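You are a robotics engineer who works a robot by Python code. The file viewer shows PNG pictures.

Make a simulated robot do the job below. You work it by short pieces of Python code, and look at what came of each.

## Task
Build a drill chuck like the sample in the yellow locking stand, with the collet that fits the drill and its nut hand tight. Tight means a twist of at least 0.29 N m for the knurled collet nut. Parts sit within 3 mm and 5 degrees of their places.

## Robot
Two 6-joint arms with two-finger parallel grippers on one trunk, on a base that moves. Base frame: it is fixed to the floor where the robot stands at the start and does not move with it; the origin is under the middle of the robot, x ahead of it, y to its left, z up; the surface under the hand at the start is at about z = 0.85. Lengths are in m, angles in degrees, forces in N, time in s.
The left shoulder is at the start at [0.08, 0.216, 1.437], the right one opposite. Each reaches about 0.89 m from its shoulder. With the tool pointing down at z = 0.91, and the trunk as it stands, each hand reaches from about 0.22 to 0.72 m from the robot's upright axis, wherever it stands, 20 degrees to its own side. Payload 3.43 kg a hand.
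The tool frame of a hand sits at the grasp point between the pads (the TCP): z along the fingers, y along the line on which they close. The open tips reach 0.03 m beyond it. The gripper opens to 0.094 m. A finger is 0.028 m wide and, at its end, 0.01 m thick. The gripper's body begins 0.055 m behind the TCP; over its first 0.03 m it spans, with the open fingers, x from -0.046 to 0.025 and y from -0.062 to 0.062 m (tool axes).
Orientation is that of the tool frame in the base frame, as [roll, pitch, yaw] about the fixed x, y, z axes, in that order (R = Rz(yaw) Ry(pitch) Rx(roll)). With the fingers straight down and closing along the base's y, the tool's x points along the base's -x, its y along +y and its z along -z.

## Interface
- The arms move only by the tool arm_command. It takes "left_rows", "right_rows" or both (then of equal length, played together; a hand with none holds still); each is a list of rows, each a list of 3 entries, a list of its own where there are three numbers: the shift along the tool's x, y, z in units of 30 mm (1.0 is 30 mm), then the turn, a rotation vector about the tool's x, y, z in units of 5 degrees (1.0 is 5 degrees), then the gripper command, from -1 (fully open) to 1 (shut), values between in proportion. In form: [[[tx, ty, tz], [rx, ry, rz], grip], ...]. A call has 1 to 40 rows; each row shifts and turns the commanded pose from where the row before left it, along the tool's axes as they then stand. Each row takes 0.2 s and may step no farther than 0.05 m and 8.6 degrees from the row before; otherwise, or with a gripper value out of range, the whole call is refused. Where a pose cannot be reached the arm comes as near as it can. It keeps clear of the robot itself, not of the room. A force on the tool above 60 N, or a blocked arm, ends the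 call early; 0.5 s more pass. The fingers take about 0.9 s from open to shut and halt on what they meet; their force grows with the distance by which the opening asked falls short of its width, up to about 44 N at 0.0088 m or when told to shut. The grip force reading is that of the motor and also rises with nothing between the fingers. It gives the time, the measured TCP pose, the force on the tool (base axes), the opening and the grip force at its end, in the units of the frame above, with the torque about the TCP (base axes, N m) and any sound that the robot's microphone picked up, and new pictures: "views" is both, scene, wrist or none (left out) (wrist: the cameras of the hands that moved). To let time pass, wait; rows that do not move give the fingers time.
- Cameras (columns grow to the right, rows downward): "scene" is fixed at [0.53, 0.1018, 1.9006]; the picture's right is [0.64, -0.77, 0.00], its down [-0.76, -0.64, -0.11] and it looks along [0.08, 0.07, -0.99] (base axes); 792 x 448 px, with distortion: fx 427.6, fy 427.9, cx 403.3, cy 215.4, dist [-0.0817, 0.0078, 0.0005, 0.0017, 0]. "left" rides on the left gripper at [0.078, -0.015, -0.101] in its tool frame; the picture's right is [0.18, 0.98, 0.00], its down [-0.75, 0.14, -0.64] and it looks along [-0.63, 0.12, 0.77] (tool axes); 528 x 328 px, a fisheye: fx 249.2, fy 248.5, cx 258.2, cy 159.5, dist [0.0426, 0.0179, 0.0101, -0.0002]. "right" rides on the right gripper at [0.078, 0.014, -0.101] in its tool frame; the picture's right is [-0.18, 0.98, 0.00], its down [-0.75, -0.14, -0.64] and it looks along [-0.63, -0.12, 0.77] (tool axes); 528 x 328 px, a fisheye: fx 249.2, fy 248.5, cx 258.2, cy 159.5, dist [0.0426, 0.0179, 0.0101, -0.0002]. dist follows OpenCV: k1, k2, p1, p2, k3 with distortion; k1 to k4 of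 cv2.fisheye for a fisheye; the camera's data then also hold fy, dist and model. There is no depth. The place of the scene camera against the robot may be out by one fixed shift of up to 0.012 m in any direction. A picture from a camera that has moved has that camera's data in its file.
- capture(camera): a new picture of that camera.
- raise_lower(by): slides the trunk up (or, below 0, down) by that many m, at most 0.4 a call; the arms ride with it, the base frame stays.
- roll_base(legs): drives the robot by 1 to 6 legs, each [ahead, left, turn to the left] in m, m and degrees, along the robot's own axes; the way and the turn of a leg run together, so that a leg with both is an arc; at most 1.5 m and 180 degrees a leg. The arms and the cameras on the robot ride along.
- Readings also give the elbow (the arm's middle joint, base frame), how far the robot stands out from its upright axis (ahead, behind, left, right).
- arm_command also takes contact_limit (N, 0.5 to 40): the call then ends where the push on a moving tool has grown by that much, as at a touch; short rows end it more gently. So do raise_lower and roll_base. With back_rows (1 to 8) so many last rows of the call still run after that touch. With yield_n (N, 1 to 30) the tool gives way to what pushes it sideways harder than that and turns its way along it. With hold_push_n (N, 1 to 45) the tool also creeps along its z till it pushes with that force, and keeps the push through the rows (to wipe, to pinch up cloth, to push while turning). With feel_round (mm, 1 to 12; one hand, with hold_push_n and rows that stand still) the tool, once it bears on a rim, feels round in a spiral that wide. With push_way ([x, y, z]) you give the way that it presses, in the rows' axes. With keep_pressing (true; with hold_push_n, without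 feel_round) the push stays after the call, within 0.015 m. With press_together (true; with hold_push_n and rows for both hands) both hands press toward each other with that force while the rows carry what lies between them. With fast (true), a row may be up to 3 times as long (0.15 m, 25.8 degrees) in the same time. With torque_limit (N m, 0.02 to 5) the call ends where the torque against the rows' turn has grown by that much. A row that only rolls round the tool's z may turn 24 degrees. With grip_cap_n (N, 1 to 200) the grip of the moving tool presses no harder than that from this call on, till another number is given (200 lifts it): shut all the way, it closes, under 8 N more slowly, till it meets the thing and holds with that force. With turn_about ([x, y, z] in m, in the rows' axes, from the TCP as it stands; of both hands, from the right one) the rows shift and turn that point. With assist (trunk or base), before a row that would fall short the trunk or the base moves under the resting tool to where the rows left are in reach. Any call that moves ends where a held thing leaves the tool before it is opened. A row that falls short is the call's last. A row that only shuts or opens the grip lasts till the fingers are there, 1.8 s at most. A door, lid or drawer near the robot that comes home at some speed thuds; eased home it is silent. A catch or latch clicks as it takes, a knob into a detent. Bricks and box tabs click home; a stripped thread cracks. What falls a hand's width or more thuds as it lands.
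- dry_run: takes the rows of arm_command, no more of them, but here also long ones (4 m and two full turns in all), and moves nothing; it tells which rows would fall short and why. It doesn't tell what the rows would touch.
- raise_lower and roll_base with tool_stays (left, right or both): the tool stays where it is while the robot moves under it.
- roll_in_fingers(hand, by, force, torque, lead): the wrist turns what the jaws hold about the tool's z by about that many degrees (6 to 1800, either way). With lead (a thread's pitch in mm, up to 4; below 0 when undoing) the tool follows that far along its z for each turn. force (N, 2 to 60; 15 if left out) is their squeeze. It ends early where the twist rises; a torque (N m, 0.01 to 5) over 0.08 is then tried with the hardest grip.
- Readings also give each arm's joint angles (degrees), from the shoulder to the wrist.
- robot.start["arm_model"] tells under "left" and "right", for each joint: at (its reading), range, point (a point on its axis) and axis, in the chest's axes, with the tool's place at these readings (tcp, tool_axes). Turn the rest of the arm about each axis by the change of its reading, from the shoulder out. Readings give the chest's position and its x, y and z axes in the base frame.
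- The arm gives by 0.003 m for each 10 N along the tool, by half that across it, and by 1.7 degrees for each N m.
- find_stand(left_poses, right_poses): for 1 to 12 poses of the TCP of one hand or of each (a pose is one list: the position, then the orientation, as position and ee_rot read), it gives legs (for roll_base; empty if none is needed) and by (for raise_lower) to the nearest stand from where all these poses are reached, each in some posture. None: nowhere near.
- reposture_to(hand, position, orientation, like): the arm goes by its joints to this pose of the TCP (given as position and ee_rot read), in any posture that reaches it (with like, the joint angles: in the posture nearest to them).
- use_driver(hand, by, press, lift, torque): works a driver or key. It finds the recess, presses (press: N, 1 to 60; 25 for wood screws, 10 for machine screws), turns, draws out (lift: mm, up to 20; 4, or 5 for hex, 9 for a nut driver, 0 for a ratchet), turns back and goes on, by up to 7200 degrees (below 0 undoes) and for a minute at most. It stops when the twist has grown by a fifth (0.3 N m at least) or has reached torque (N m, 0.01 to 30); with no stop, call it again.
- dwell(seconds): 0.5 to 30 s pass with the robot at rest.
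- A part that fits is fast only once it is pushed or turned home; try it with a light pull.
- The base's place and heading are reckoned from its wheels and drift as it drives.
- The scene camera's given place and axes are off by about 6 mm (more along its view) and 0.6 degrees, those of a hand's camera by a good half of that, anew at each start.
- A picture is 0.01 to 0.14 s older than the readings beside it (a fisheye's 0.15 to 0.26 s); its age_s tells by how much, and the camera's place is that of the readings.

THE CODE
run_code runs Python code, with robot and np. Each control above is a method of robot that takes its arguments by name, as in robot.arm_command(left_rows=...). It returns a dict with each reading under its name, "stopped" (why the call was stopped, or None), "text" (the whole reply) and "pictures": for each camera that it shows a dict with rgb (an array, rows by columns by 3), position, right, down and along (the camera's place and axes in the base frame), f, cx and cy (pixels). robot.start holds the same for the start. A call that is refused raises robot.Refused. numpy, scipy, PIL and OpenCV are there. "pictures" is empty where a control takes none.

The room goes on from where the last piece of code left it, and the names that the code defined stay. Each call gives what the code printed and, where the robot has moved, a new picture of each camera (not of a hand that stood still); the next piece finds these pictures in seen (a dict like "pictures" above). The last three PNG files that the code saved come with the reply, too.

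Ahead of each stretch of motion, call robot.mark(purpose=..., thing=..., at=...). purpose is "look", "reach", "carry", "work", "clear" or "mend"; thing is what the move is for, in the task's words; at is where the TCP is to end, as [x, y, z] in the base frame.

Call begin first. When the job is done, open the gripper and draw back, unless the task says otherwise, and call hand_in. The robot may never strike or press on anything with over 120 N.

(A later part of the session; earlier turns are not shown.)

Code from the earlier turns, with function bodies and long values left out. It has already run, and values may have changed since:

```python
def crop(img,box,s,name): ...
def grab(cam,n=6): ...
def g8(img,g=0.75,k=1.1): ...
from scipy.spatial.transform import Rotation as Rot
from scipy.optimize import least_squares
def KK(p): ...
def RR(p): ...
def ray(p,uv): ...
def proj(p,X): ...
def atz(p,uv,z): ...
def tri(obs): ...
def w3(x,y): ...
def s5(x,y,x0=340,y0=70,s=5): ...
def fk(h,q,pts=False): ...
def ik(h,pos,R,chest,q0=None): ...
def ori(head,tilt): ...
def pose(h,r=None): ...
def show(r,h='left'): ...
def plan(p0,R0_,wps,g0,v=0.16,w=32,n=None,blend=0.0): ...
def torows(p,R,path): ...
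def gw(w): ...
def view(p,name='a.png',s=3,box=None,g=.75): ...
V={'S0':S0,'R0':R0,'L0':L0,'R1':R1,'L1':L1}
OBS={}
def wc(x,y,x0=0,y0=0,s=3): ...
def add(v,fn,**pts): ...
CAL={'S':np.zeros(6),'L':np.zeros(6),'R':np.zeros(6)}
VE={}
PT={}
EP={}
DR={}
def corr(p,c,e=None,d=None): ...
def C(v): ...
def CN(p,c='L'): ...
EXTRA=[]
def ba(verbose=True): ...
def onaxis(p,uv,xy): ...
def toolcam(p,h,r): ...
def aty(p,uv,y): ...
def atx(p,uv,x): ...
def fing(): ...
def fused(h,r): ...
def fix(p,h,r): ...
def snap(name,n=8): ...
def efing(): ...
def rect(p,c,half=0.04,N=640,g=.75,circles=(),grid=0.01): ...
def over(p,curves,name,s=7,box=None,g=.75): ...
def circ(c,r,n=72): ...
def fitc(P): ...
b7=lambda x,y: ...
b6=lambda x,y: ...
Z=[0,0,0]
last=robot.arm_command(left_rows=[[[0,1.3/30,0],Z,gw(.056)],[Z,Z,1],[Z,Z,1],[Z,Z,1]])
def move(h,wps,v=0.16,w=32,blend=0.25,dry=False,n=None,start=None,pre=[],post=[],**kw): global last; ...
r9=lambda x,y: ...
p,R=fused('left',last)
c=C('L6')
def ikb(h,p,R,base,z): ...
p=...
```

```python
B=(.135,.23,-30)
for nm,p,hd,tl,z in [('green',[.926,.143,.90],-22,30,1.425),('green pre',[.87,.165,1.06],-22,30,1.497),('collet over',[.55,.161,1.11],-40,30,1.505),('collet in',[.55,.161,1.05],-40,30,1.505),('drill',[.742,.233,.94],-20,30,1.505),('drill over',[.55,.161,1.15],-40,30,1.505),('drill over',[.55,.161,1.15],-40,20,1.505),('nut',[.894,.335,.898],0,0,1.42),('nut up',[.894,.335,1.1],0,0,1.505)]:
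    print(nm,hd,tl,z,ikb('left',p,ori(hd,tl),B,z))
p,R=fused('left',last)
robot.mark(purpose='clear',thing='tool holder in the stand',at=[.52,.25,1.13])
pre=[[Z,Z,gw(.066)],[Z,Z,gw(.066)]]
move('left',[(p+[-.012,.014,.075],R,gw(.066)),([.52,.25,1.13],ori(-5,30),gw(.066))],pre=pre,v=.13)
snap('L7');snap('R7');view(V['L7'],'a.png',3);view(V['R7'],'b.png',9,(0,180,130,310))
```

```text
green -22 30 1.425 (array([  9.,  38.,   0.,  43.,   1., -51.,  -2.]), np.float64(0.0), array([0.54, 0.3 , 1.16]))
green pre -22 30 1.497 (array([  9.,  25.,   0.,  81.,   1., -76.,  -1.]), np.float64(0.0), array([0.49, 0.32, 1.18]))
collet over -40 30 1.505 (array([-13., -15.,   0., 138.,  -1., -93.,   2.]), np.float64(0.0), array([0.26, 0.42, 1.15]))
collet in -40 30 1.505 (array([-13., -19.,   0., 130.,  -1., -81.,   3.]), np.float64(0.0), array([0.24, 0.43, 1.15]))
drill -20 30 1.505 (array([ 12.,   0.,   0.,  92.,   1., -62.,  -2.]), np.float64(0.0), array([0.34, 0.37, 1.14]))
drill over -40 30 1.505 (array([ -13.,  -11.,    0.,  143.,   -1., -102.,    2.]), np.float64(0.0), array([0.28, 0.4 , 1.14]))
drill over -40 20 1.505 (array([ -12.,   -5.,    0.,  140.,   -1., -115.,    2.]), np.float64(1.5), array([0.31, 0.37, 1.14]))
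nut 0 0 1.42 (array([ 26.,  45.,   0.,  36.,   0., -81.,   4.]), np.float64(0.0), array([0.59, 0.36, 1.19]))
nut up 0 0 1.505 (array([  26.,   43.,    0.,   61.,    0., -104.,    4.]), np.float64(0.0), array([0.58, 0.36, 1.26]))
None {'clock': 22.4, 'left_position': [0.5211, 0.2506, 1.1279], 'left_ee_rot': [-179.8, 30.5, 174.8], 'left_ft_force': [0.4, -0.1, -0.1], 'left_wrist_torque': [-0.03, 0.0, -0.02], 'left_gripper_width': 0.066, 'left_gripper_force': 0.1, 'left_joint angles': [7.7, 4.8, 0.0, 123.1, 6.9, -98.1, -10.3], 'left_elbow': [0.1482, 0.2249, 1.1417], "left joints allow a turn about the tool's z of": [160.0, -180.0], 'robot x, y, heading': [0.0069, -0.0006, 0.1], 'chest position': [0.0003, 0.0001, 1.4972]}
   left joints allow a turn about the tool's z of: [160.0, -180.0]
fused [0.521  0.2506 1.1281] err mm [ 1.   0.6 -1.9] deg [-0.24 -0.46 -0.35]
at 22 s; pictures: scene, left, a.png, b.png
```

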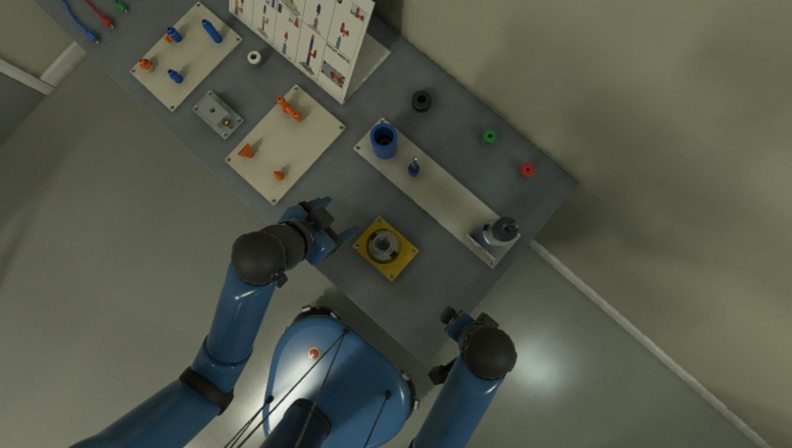

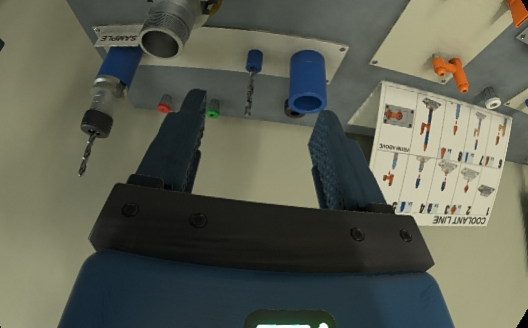

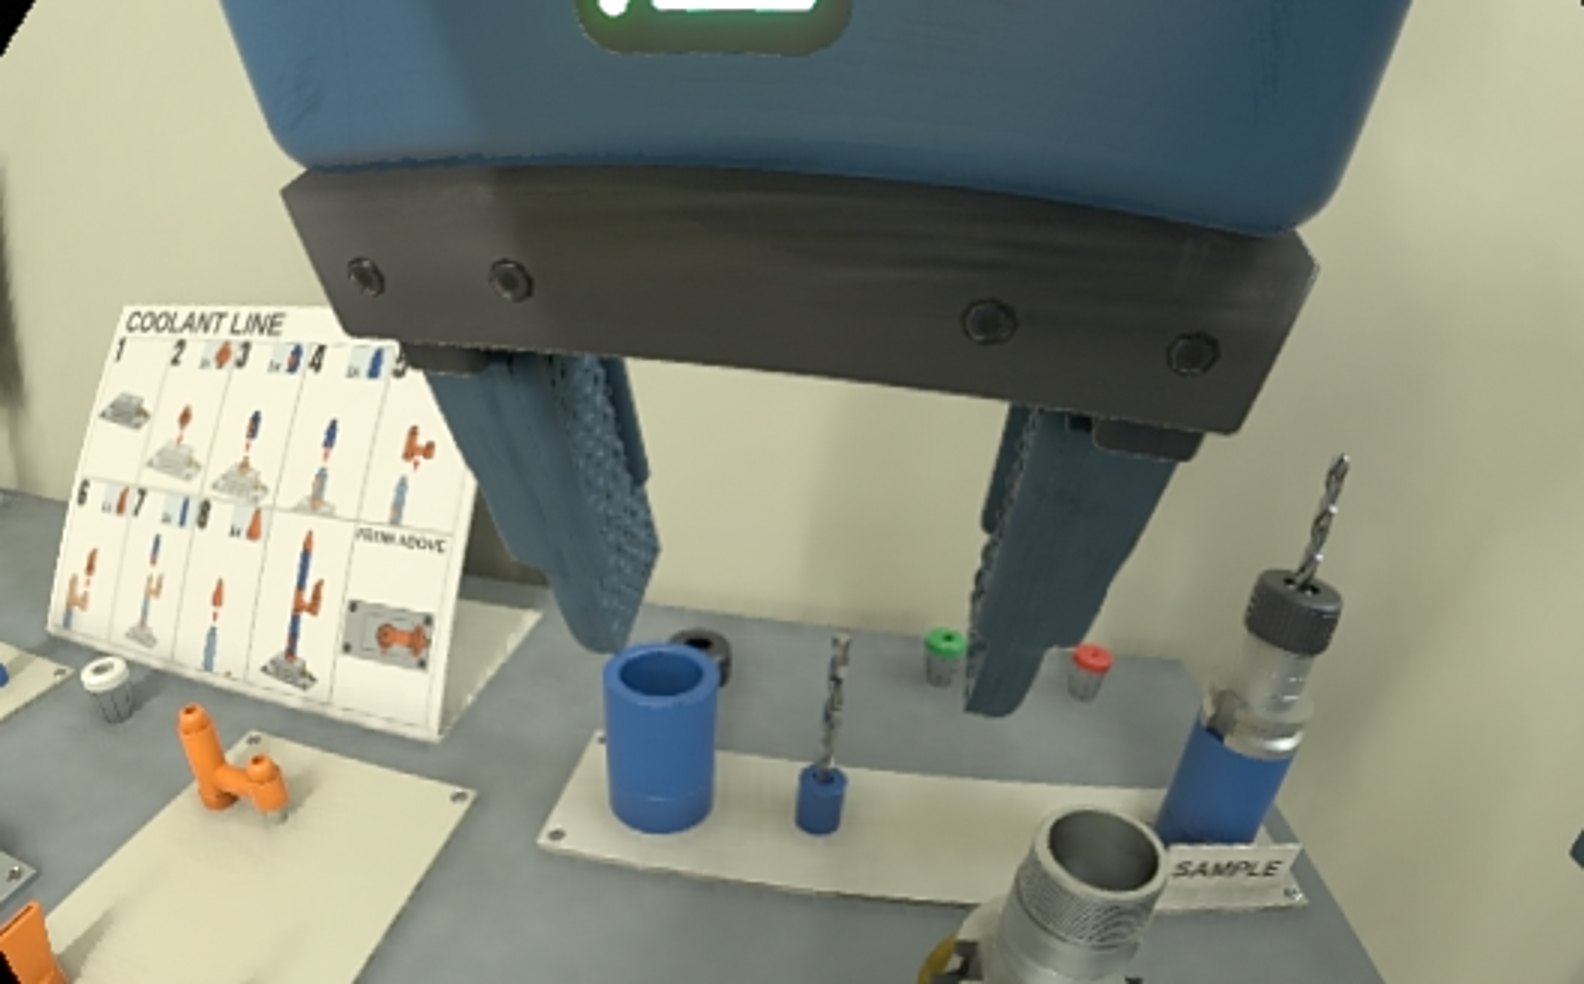

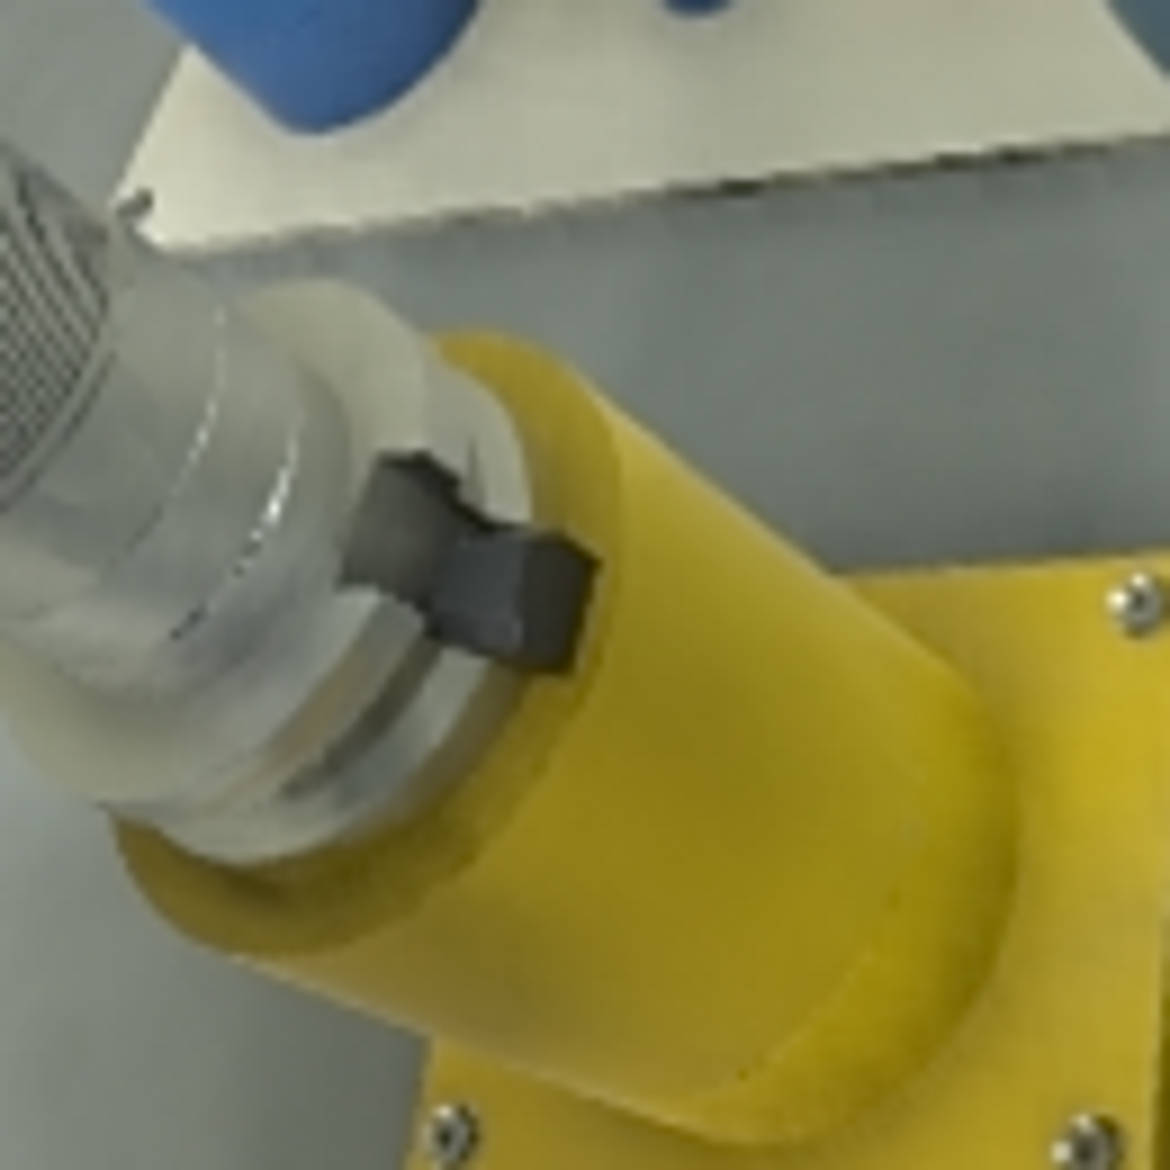

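```python
view(V['L7'],'a.png',8,(300,140,480,328));view(V['L7'],'b.png',5,(0,180,310,328));V['S7']=grab('scene',12);view(V['S7'],'c.png',10,(345,205,425,290))
```

```text
at 22 s; pictures: a.png, b.png, c.png
```

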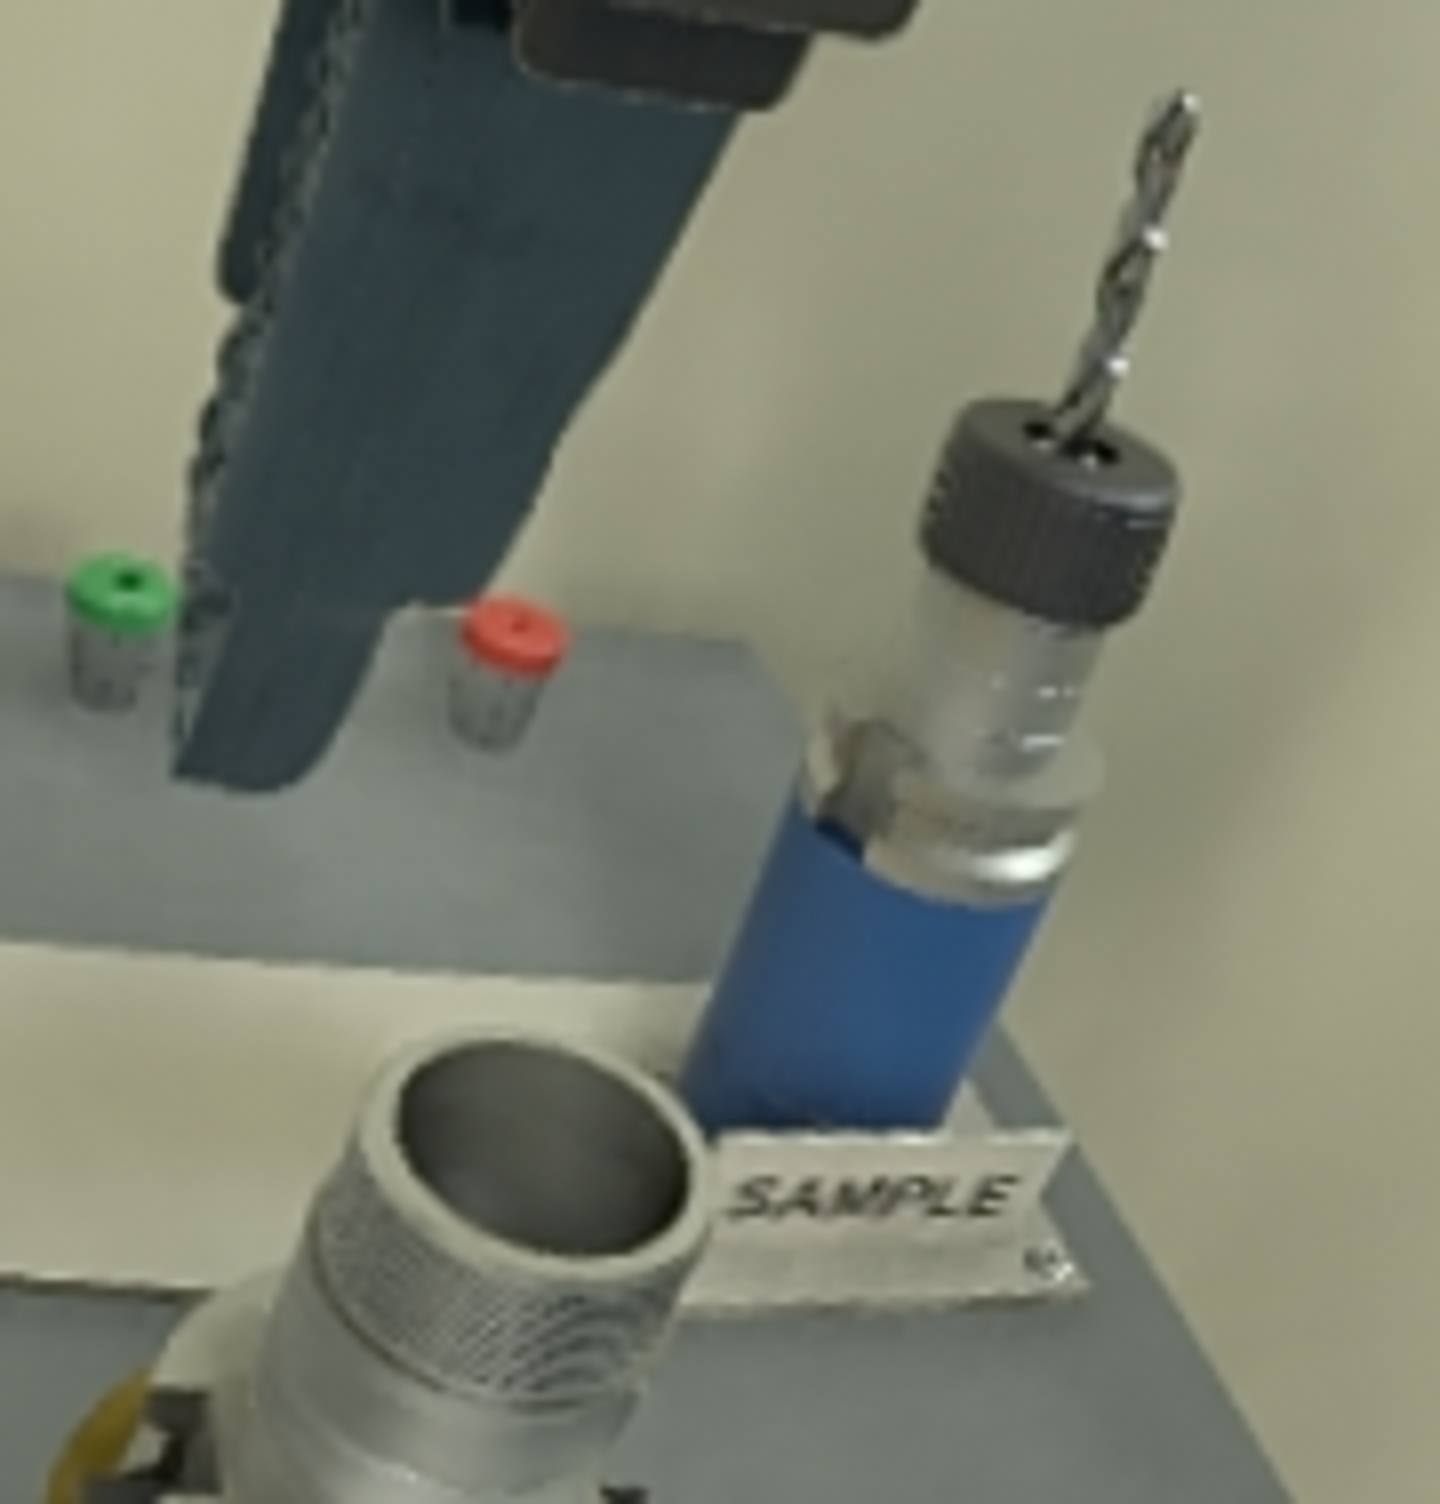

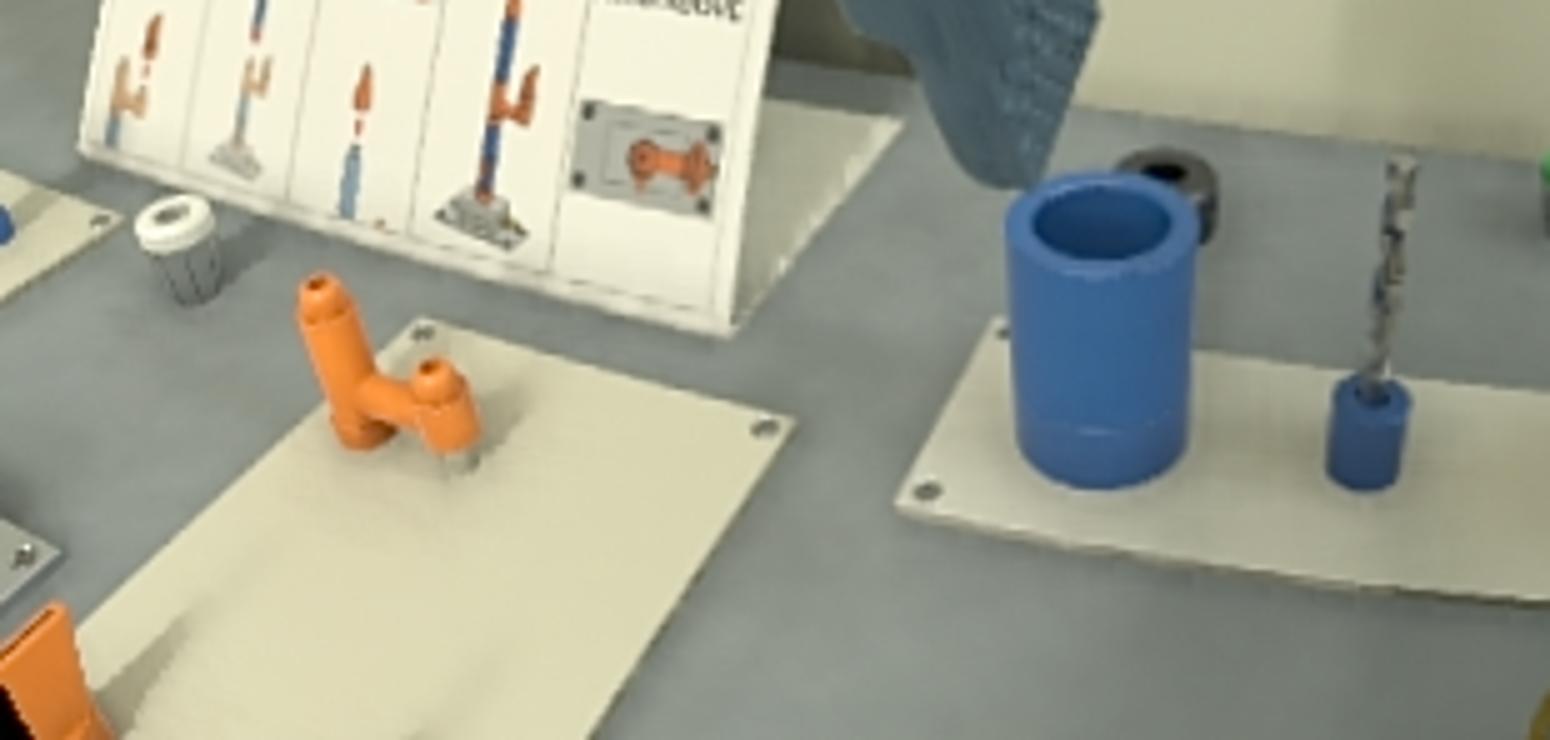

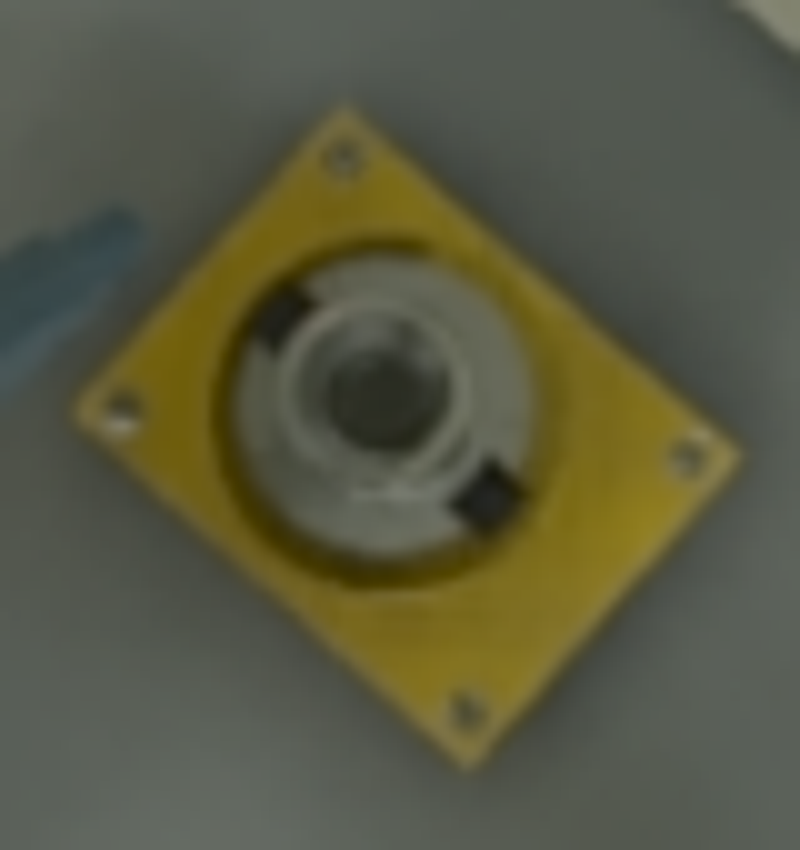

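```python
a8=lambda x,y:wc(x,y,300,140,8)
add('L7',a8,green=(127,580),red=(518,626),pA=(1047,1266),stip=(1186,90),snut=(1071,443))
add('L7',lambda x,y:wc(x,y,0,180,5),white=(171,214),rB=(99,220),tA=(319,283),tB=(432,367),qD=(423,332),qB=(765,428),pC=(927,490),sock=(1373,393),tip=(1402,155),mB=(23,555),nut=(1166,172))
add('L4',wc,green=(478,665),nut=(210,773),tip=(368,737),sock=(412,887),stip=(850,386))
add('S0',lambda x,y:s5(x,y,450,190,10),snut=(565,388))
rim7=[a8(*q) for q in [(399,1115),(430,1060),(510,1040),(600,1062),(665,1115),(690,1175),(660,1232),(580,1257),(490,1232),(425,1180)]]
cc,e=fitc(np.array([atz(C('L7'),q,1.032) for q in rim7]));print(cc,e);OBS[('L7','mouth')]=proj(C('L7'),[*cc[:2],1.032])
OBS[('L6','mouth')]=proj(C('L6'),[.5511,.159,1.033]);add('L6',b6,green=(96,398))
add('S0',lambda x,y:s5(x,y,345,205,10),mouth=(373,393))
import inspect
def ba(verbose=True):
    names=sorted({k for v,k in OBS if sum(1 for vv,kk in OBS if kk==k)>1});vs=sorted({v for v,k in OBS});eps=sorted({EP[v] for v in vs if v in EP})
    for k in names:
        if k not in PT: PT[k]=tri([(C(v),uv) for (v,kk),uv in OBS.items() if kk==k])[0]
    x0=np.concatenate([CAL[c] for c in 'SLR']+[VE.get(v,np.zeros(6)) for v in vs]+[DR.get(e,np.zeros(3)) for e in eps]+[PT[k]*1000 for k in names])
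    byv={v:[k for k in names if (v,k) in OBS] for v in vs}
    def un(x):
        i=0
        for c in 'SLR': CAL[c]=x[i:i+6];i+=6
        for v in vs: VE[v]=x[i:i+6];i+=6
        for e in eps: DR[e]=x[i:i+3];i+=3
        for k in names: PT[k]=x[i:i+3]/1000;i+=3
    def f(x):
        un(x);r=[CAL['S']/[9,9,12,.6,.6,.6],CAL['L']/[3,3,4,.35,.35,.35],CAL['R']/[3,3,4,.35,.35,.35]]+[VE[v]/[.6,.6,.6,.18,.18,.18] for v in vs]+[DR[e]/[20,20,2] for e in eps]
        for v in vs:
            if byv[v]: r.append(((proj(C(v),[PT[k] for k in byv[v]])-np.array([OBS[(v,k)] for k in byv[v]]))/0.35).ravel())
        for g in (['yA','yB','yC','yD'],['pA','pB','pC','pD'],['qA','qB','qC','qD','rA','rB'],['dL','dR'],['red','green','white']):
            z=np.array([PT[k][2] for k in g if k in names]);r.append((z-z.mean())/0.0003)
        for e in EXTRA: r.append(np.ravel(e()))
        return np.concatenate(r)
    s=least_squares(f,x0,loss='soft_l1',f_scale=2,max_nfev=25);un(s.x.copy())
    for i,c in enumerate('SLR'): print(c,CAL[c].round(2))
    print('drift',DR)
    if verbose:
        for k in names: print(k,PT[k].round(4),end='; ')
        print({v:VE[v].round(2).tolist() for v in vs})
    print('\nbig',[(v,k,(proj(C(v),PT[k])-uv).round(1).tolist()) for (v,k),uv in OBS.items() if k in names and np.linalg.norm(proj(C(v),PT[k])-uv)>0.9])
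ba()
c=C('L7');sx=PT['snut'][:2]
print('tip',onaxis(c,a8(1186,90),sx),'nut top',onaxis(c,a8(1071,443),sx))
def zc(c,uv,xy,r):
    d=ray(c,uv);o=c['position'][:2]-xy;a=d[:2]@d[:2];b=o@d[:2];t=(-b-np.sqrt(max(b*b-a*(o@o-r*r),0)))/a;return round((c['position']+t*d)[2],4)
print('nut bottom',zc(c,a8(1020,615),sx,.025),'flange bottom',zc(c,a8(920,888),sx,.0315),'flange top',zc(c,a8(950,797),sx,.0315))
```

```text
[0.5531 0.1603 0.016 ] 0.0004
S [ 8.   -3.87 -5.55  0.68  0.19 -0.21]
L [-1.69  1.22  2.84 -0.46  0.14  0.33]
R [ 1.2   0.46  3.61  0.07 -0.06 -0.13]
drift {}
cone [0.5156 0.4813 0.8984]; dL [0.5498 0.1914 0.9668]; dR [0.5482 0.131  0.9664]; green [0.9264 0.1414 0.89  ]; hold [0.7438 0.3279 1.0251]; mA [0.5041 0.6693 0.8543]; mB [0.5554 0.6658 0.8561]; mC [0.5052 0.7799 0.8553]; mH [0.5304 0.7234 0.8853]; mouth [0.5503 0.161  1.0333]; nut [0.8937 0.3336 0.8796]; pA [ 0.6912 -0.0627  0.8552]; pC [0.6995 0.38   0.8554]; qA [0.4597 0.4521 0.856 ]; qB [0.7119 0.4476 0.856 ]; qC [0.4623 0.6145 0.8559]; qD [0.7151 0.6103 0.8559]; rA [0.4661 0.8325 0.856 ]; rB [0.7196 0.8296 0.856 ]; red [0.921  0.0187 0.8898]; snut [ 0.7377 -0.0126  1.0403]; sock [0.7411 0.2321 0.8919]; stip [ 0.7328 -0.0108  1.1162]; tA [0.6578 0.5897 0.9217]; tB [0.657  0.5428 0.9003]; tip [0.7426 0.2321 0.9859]; white [0.7026 0.7379 0.8898]; yA [0.5087 0.1063 0.8622]; yB [0.5906 0.1044 0.8625]; yC [0.5104 0.2183 0.8626]; yD [0.5927 0.2163 0.8625]; {'L0': [-0.42, 0.1, -0.19, -0.17, 0.07, -0.09], 'L1': [0.37, 0.11, -0.53, -0.14, 0.04, -0.01], 'L2': [0.86, -0.5, -0.14, 0.43, -0.4, -0.02], 'L3': [-0.92, -1.05, -0.46, -0.2, -0.2, 0.04], 'L4': [0.69, 0.24, -0.05, 0.07, 0.16, 0.14], 'L6': [0.47, -0.05, -0.1, 0.26, 0.23, -0.15], 'L7': [0.18, -0.87, 0.17, -0.02, -0.15, -0.06], 'R0': [-0.02, 0.23, -0.17, -0.03, 0.04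, 0.03], 'R1': [-0.17, 0.92, -0.18, 0.02, -0.04, -0.02], 'S0': [0.03, -0.02, -0.01, 0.05, 0.02, -0.02]}

big []
tip [ 0.7368 -0.0138  1.1154] nut top [ 0.7377 -0.0126  1.0403]
nut bottom 1.0114 flange bottom 0.9494 flange top 0.9717
at 22 s; pictures: none, as the robot has not moved
```

```python
robot.mark(purpose='reach',thing='green collet',at=[.706,.19,1.128])
last=robot.roll_base(legs=[[.065,.259,-30]]);show(last);print(last['right_position'],last['chest axes']);EPOCH=1
```

```text
None {'clock': 24.8, 'left_position': [0.7056, 0.1902, 1.1264], 'left_ee_rot': [-179.6, 30.4, 145.1], 'left_ft_force': [1.0, 0.8, -1.5], 'left_wrist_torque': [-0.02, -0.01, -0.01], 'left_gripper_width': 0.066, 'left_gripper_force': 0.0, 'left_joint angles': [7.8, 4.8, 0.0, 123.0, 7.0, -97.9, -10.4], 'left_elbow': [0.3667, 0.3528, 1.1381], 'robot x, y, heading': [0.1278, 0.2333, -29.6], 'chest position': [0.1302, 0.2296, 1.4961]}
[0.5473, -0.0977, 1.0595] [[0.8697, -0.4936, -0.0009], [0.4936, 0.8697, -0.0015], [0.0016, 0.0009, 1.0]]
at 25 s; pictures: scene, right, left
```

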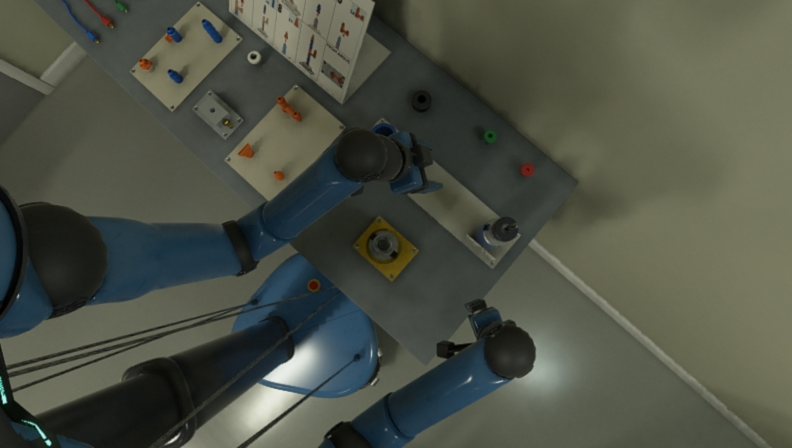

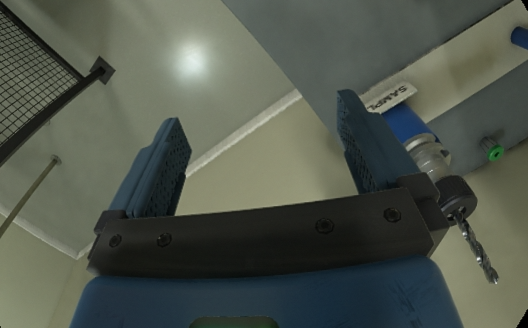

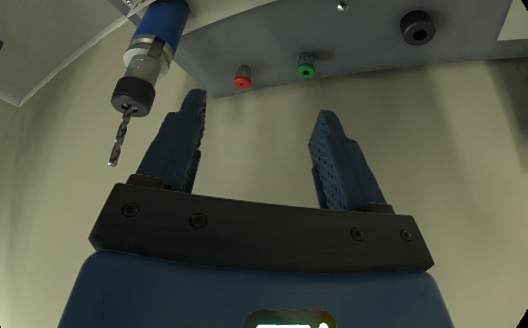

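```python
snap('L8');snap('R8');view(V['L8'],'a.png',6,(70,200,320,328));view(V['L8'],'b.png',8,(320,150,450,328));view(V['R8'],'c.png',6,(0,30,170,320))
```

```text
at 25 s; pictures: a.png, b.png, c.png
```

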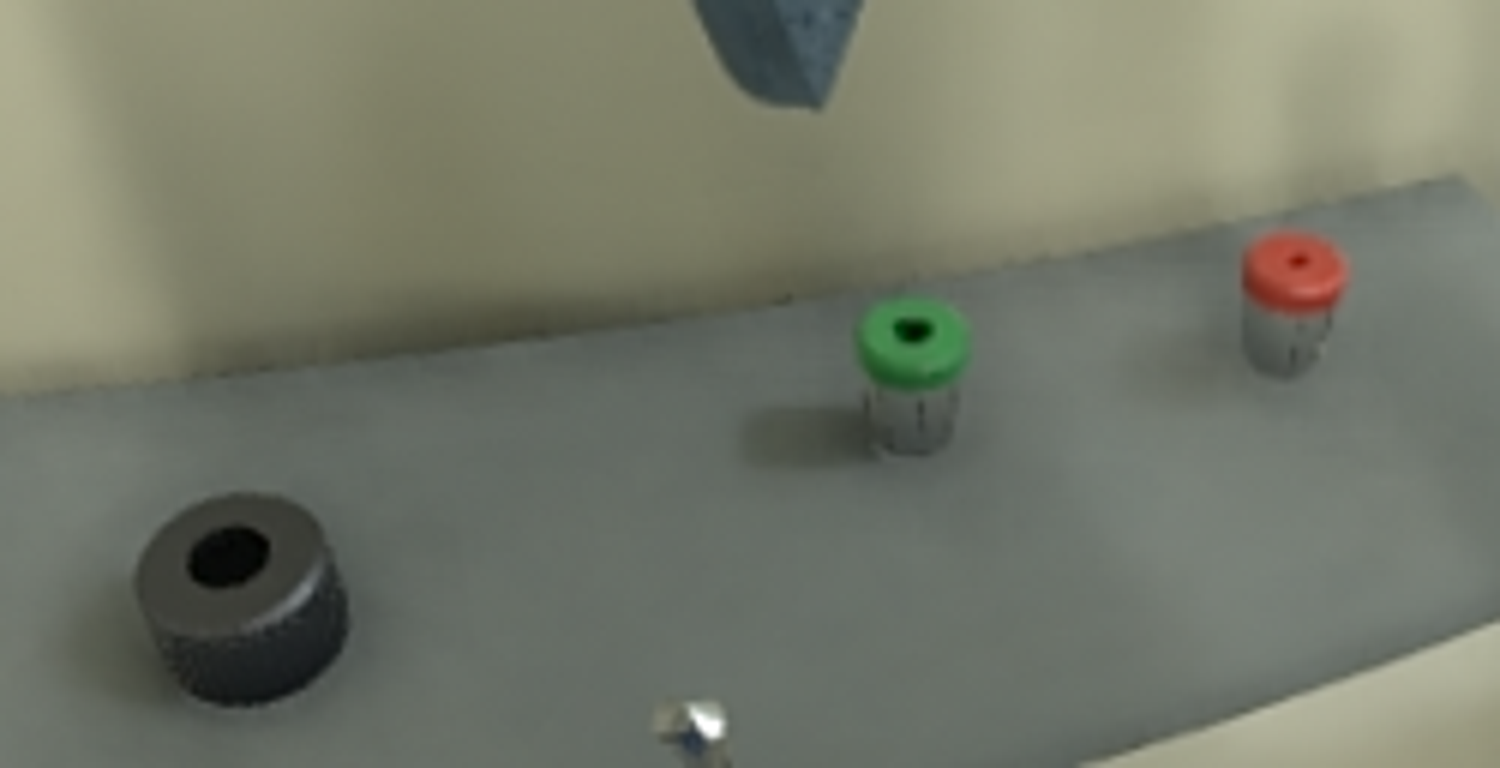

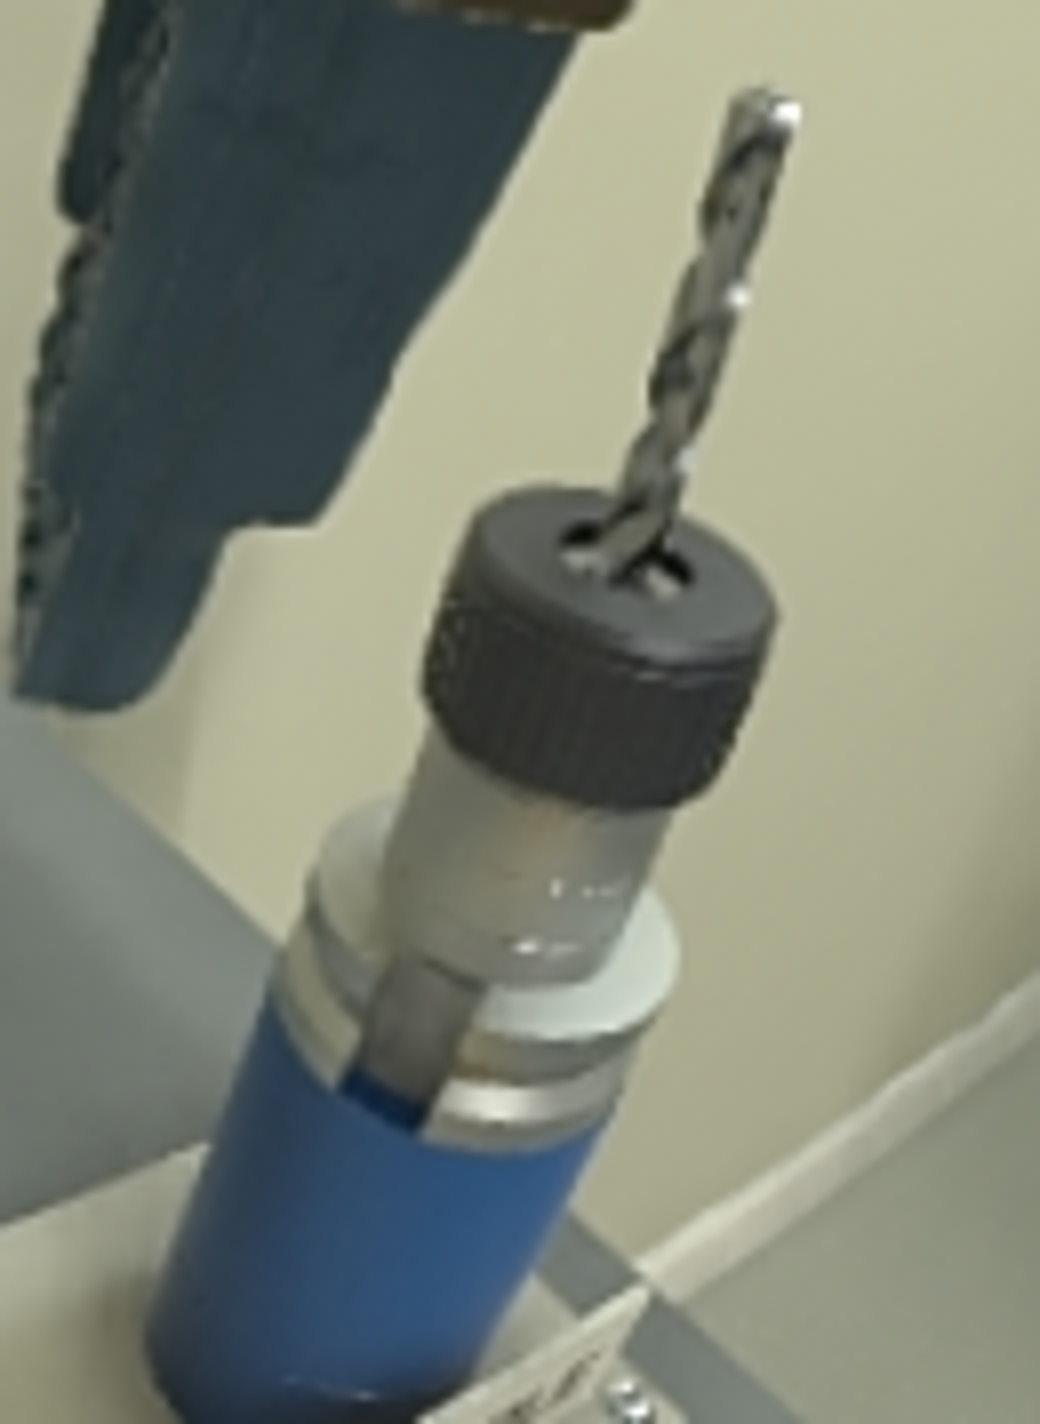

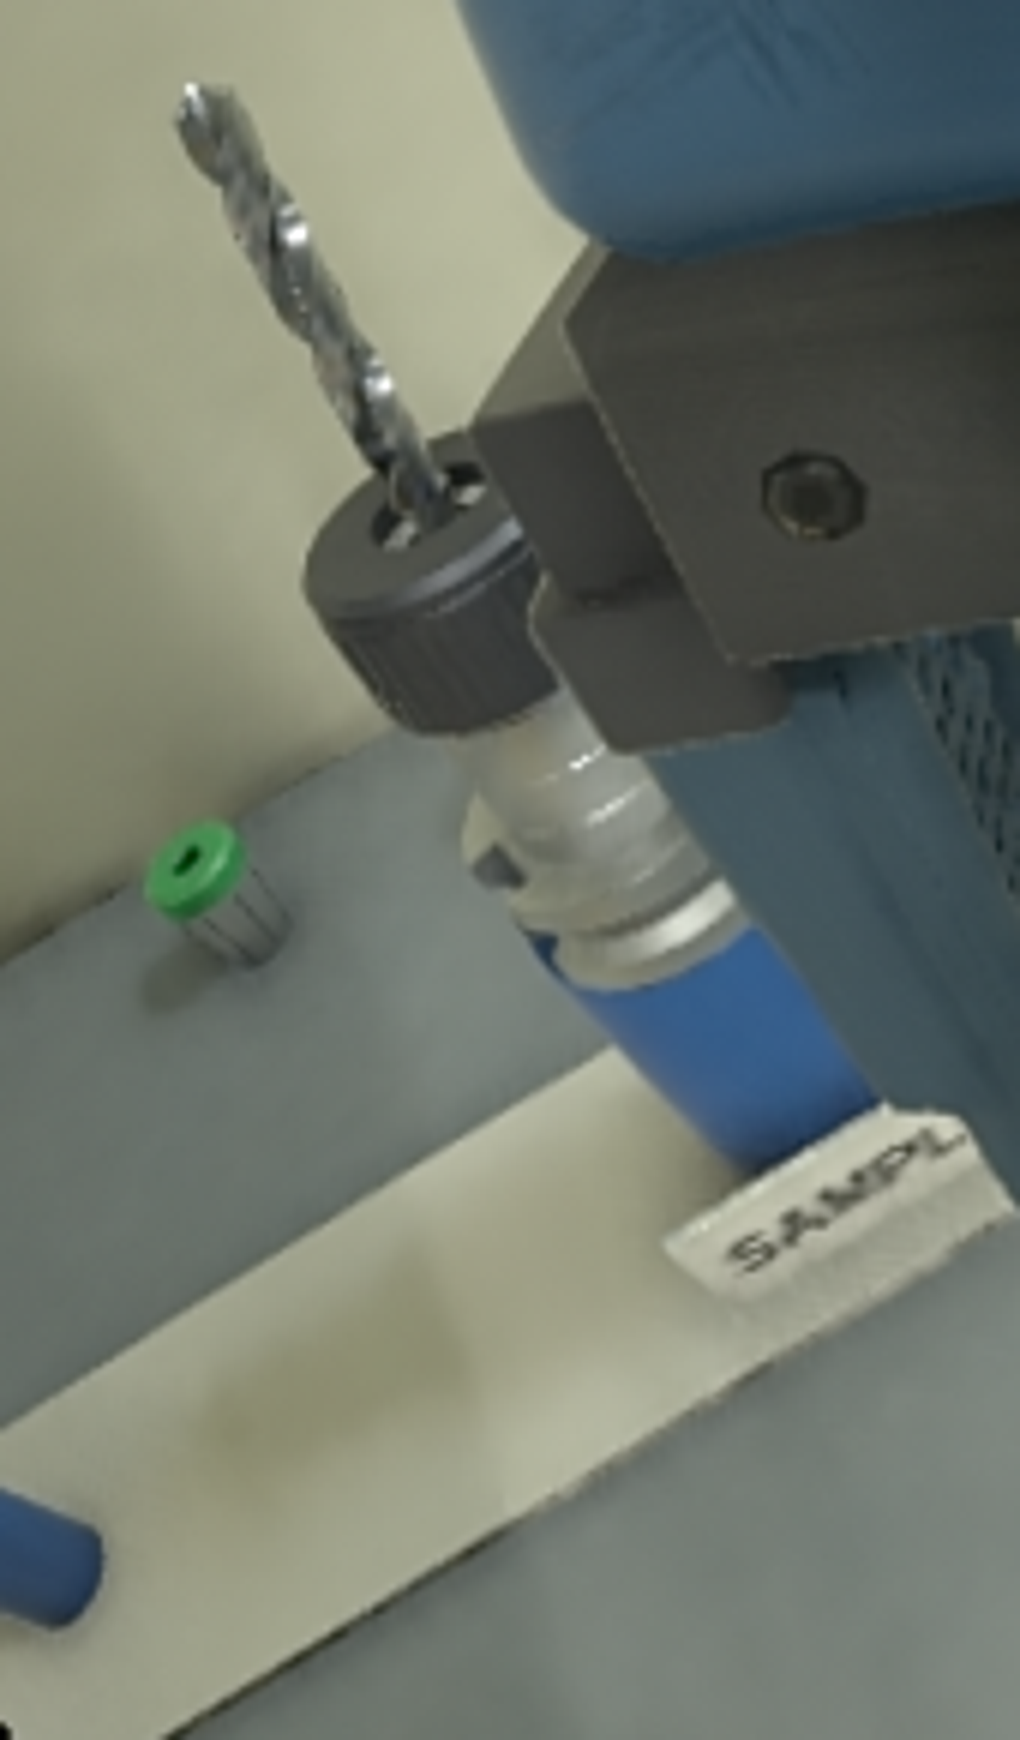

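```python
add('L8',lambda x,y:wc(x,y,70,200,6),nut=(229,557),green=(912,329),red=(1298,260),tip=(690,712))
add('L8',lambda x,y:wc(x,y,320,150,8),snut=(627,562),stip=(770,87),pA=(628,1400))
add('R8',lambda x,y:wc(x,y,0,30,6),green=(186,860),snut=(431,507),stip=(194,86))
ba()
def W2O(p,e=None):
    d=DR.get(EPOCH if e is None else e,np.zeros(3));o=np.array([.55,.16,0])
    return Rot.from_euler('z',-d[2],degrees=True).apply(np.array(p,float)-o-np.r_[d[:2],0]*1e-3)+o
def hv(h): return np.array([np.cos(np.radians(h)),np.sin(np.radians(h)),0])
g=W2O(PT['green']);print(g)
Gp=g-.004*hv(-24)+[0,0,.0215];pre_=Gp-.025*hv(-24)+[0,0,.05]
print(ikb('left',Gp,ori(-24,30),(.136,.226,-29.6),1.427),ikb('left',pre_+[0,0,.07],ori(-24,30),(.136,.226,-29.6),1.497))
move('left',[(pre_+[0,0,.07],ori(-24,30),gw(.06))],dry=True)
```

```text
S [ 7.8  -3.89 -4.91  0.67  0.19 -0.16]
L [-1.61  1.3   2.98 -0.39  0.11  0.37]
R [ 1.19  0.54  3.74  0.14 -0.06 -0.12]
drift {1: array([-1.948 , -2.6505, -0.464 ])}
cone [0.5155 0.4813 0.8983]; dL [0.5496 0.1914 0.9667]; dR [0.548  0.131  0.9663]; green [0.926  0.1413 0.8894]; hold [0.7436 0.3278 1.0248]; mA [0.5041 0.669  0.8542]; mB [0.5554 0.6656 0.856 ]; mC [0.5053 0.7797 0.8552]; mH [0.5305 0.7232 0.8851]; mouth [0.55   0.1612 1.0332]; nut [0.8931 0.3334 0.8791]; pA [ 0.6907 -0.0628  0.8551]; pC [0.6991 0.3798 0.8553]; qA [0.4597 0.4522 0.8558]; qB [0.7116 0.4474 0.8558]; qC [0.4623 0.6145 0.8557]; qD [0.7149 0.6099 0.8556]; rA [0.4663 0.8323 0.8558]; rB [0.7197 0.829  0.8558]; red [0.9202 0.0183 0.8894]; snut [ 0.737  -0.0129  1.0393]; sock [0.7407 0.2321 0.8916]; stip [ 0.7363 -0.0132  1.1146]; tA [0.6578 0.5894 0.9214]; tB [0.6569 0.5426 0.9001]; tip [0.7424 0.2322 0.9855]; white [0.7027 0.7376 0.8894]; yA [0.5084 0.1063 0.8622]; yB [0.5902 0.1044 0.8624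]; yC [0.5101 0.2183 0.8625]; yD [0.5924 0.2163 0.8624]; {'L0': [-0.43, 0.07, -0.23, -0.17, 0.07, -0.09], 'L1': [0.38, 0.11, -0.51, -0.15, 0.04, -0.01], 'L2': [0.98, -0.62, -0.14, 0.46, -0.41, -0.03], 'L3': [-0.83, -1.33, -0.49, -0.18, -0.19, 0.04], 'L4': [0.97, 0.13, 0.19, 0.08, 0.17, 0.05], 'L6': [0.43, -0.13, -0.1, 0.28, 0.24, -0.14], 'L7': [0.17, -1.06, 0.33, -0.01, -0.14, -0.06], 'L8': [-0.03, 0.52, -0.31, -0.02, 0.0, 0.1], 'R0': [-0.03, 0.2, -0.26, -0.02, 0.04, 0.02], 'R1': [-0.17, 0.87, -0.25, 0.02, -0.05, -0.03], 'R8': [0.0, 0.07, 0.09, 0.01, 0.0, 0.04], 'S0': [0.03, -0.02, -0.01, 0.05, 0.02, -0.01]}

big []
[0.9281 0.147  0.8894]
(array([ 10.,  37.,   0.,  48.,   3., -54.,  -5.]), np.float64(0.0), array([0.53, 0.3 , 1.16])) (array([ 10.,  30.,   0.,  68.,   2., -68.,  -5.]), np.float64(0.0), array([0.5 , 0.31, 1.2 ]))
9 every row is in reach
at 25 s; pictures: scene
```

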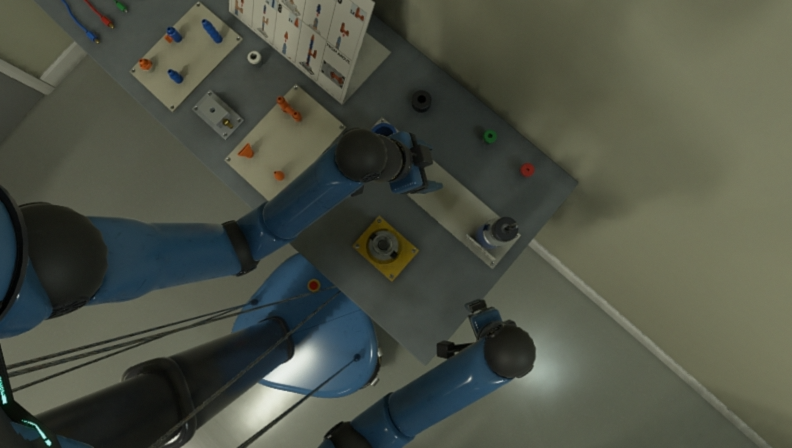

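```python
HD=-8
Gp=g-.004*hv(HD)+[0,0,.0215];pre_=Gp-.012*hv(HD)+[0,0,.036]
robot.mark(purpose='reach',thing='green collet',at=Gp.tolist())
move('left',[(pre_+[0,0,.07],ori(HD,30),gw(.06))])
last=robot.raise_lower(by=-.07);show(last)
snap('L9');view(V['L9'],'a.png',8,(170,160,370,328))
```

```text
None {'clock': 27.9, 'left_position': [0.9133, 0.1475, 1.0166], 'left_ee_rot': [-179.9, 30.1, 171.9], 'left_ft_force': [0.1, -0.1, 0.3], 'left_wrist_torque': [-0.05, 0.01, -0.02], 'left_gripper_width': 0.0598, 'left_gripper_force': 0.1, 'left_joint angles': [6.7, 33.6, 0.0, 59.2, -8.2, -63.7, 16.5], 'left_elbow': [0.5164, 0.2867, 1.2186], "left joints allow a turn about the tool's z of": [190.0, -150.0], 'robot x, y, heading': [0.1276, 0.2331, -29.6], 'chest position': [0.1274, 0.2281, 1.4975]}
   left joints allow a turn about the tool's z of: [190.0, -150.0]
fused [0.913  0.1475 1.0169] err mm [ 0.7 -1.7 -0. ] deg [-0.08 -0.11 -0.14]
None {'clock': 29.3, 'left_position': [0.9122, 0.1481, 0.9468], 'left_ee_rot': [-179.9, 30.1, 171.9], 'left_ft_force': [-0.5, -0.6, -0.4], 'left_wrist_torque': [0.01, -0.02, -0.02], 'left_gripper_width': 0.0598, 'left_gripper_force': 0.1, 'left_joint angles': [6.7, 33.6, 0.0, 59.2, -8.2, -63.8, 16.5], 'left_elbow': [0.517, 0.2886, 1.1467], 'robot x, y, heading': [0.1276, 0.2331, -29.6], 'chest position': [0.1276, 0.2281, 1.4263]}
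at 29 s; pictures: scene, right, left, a.png
```

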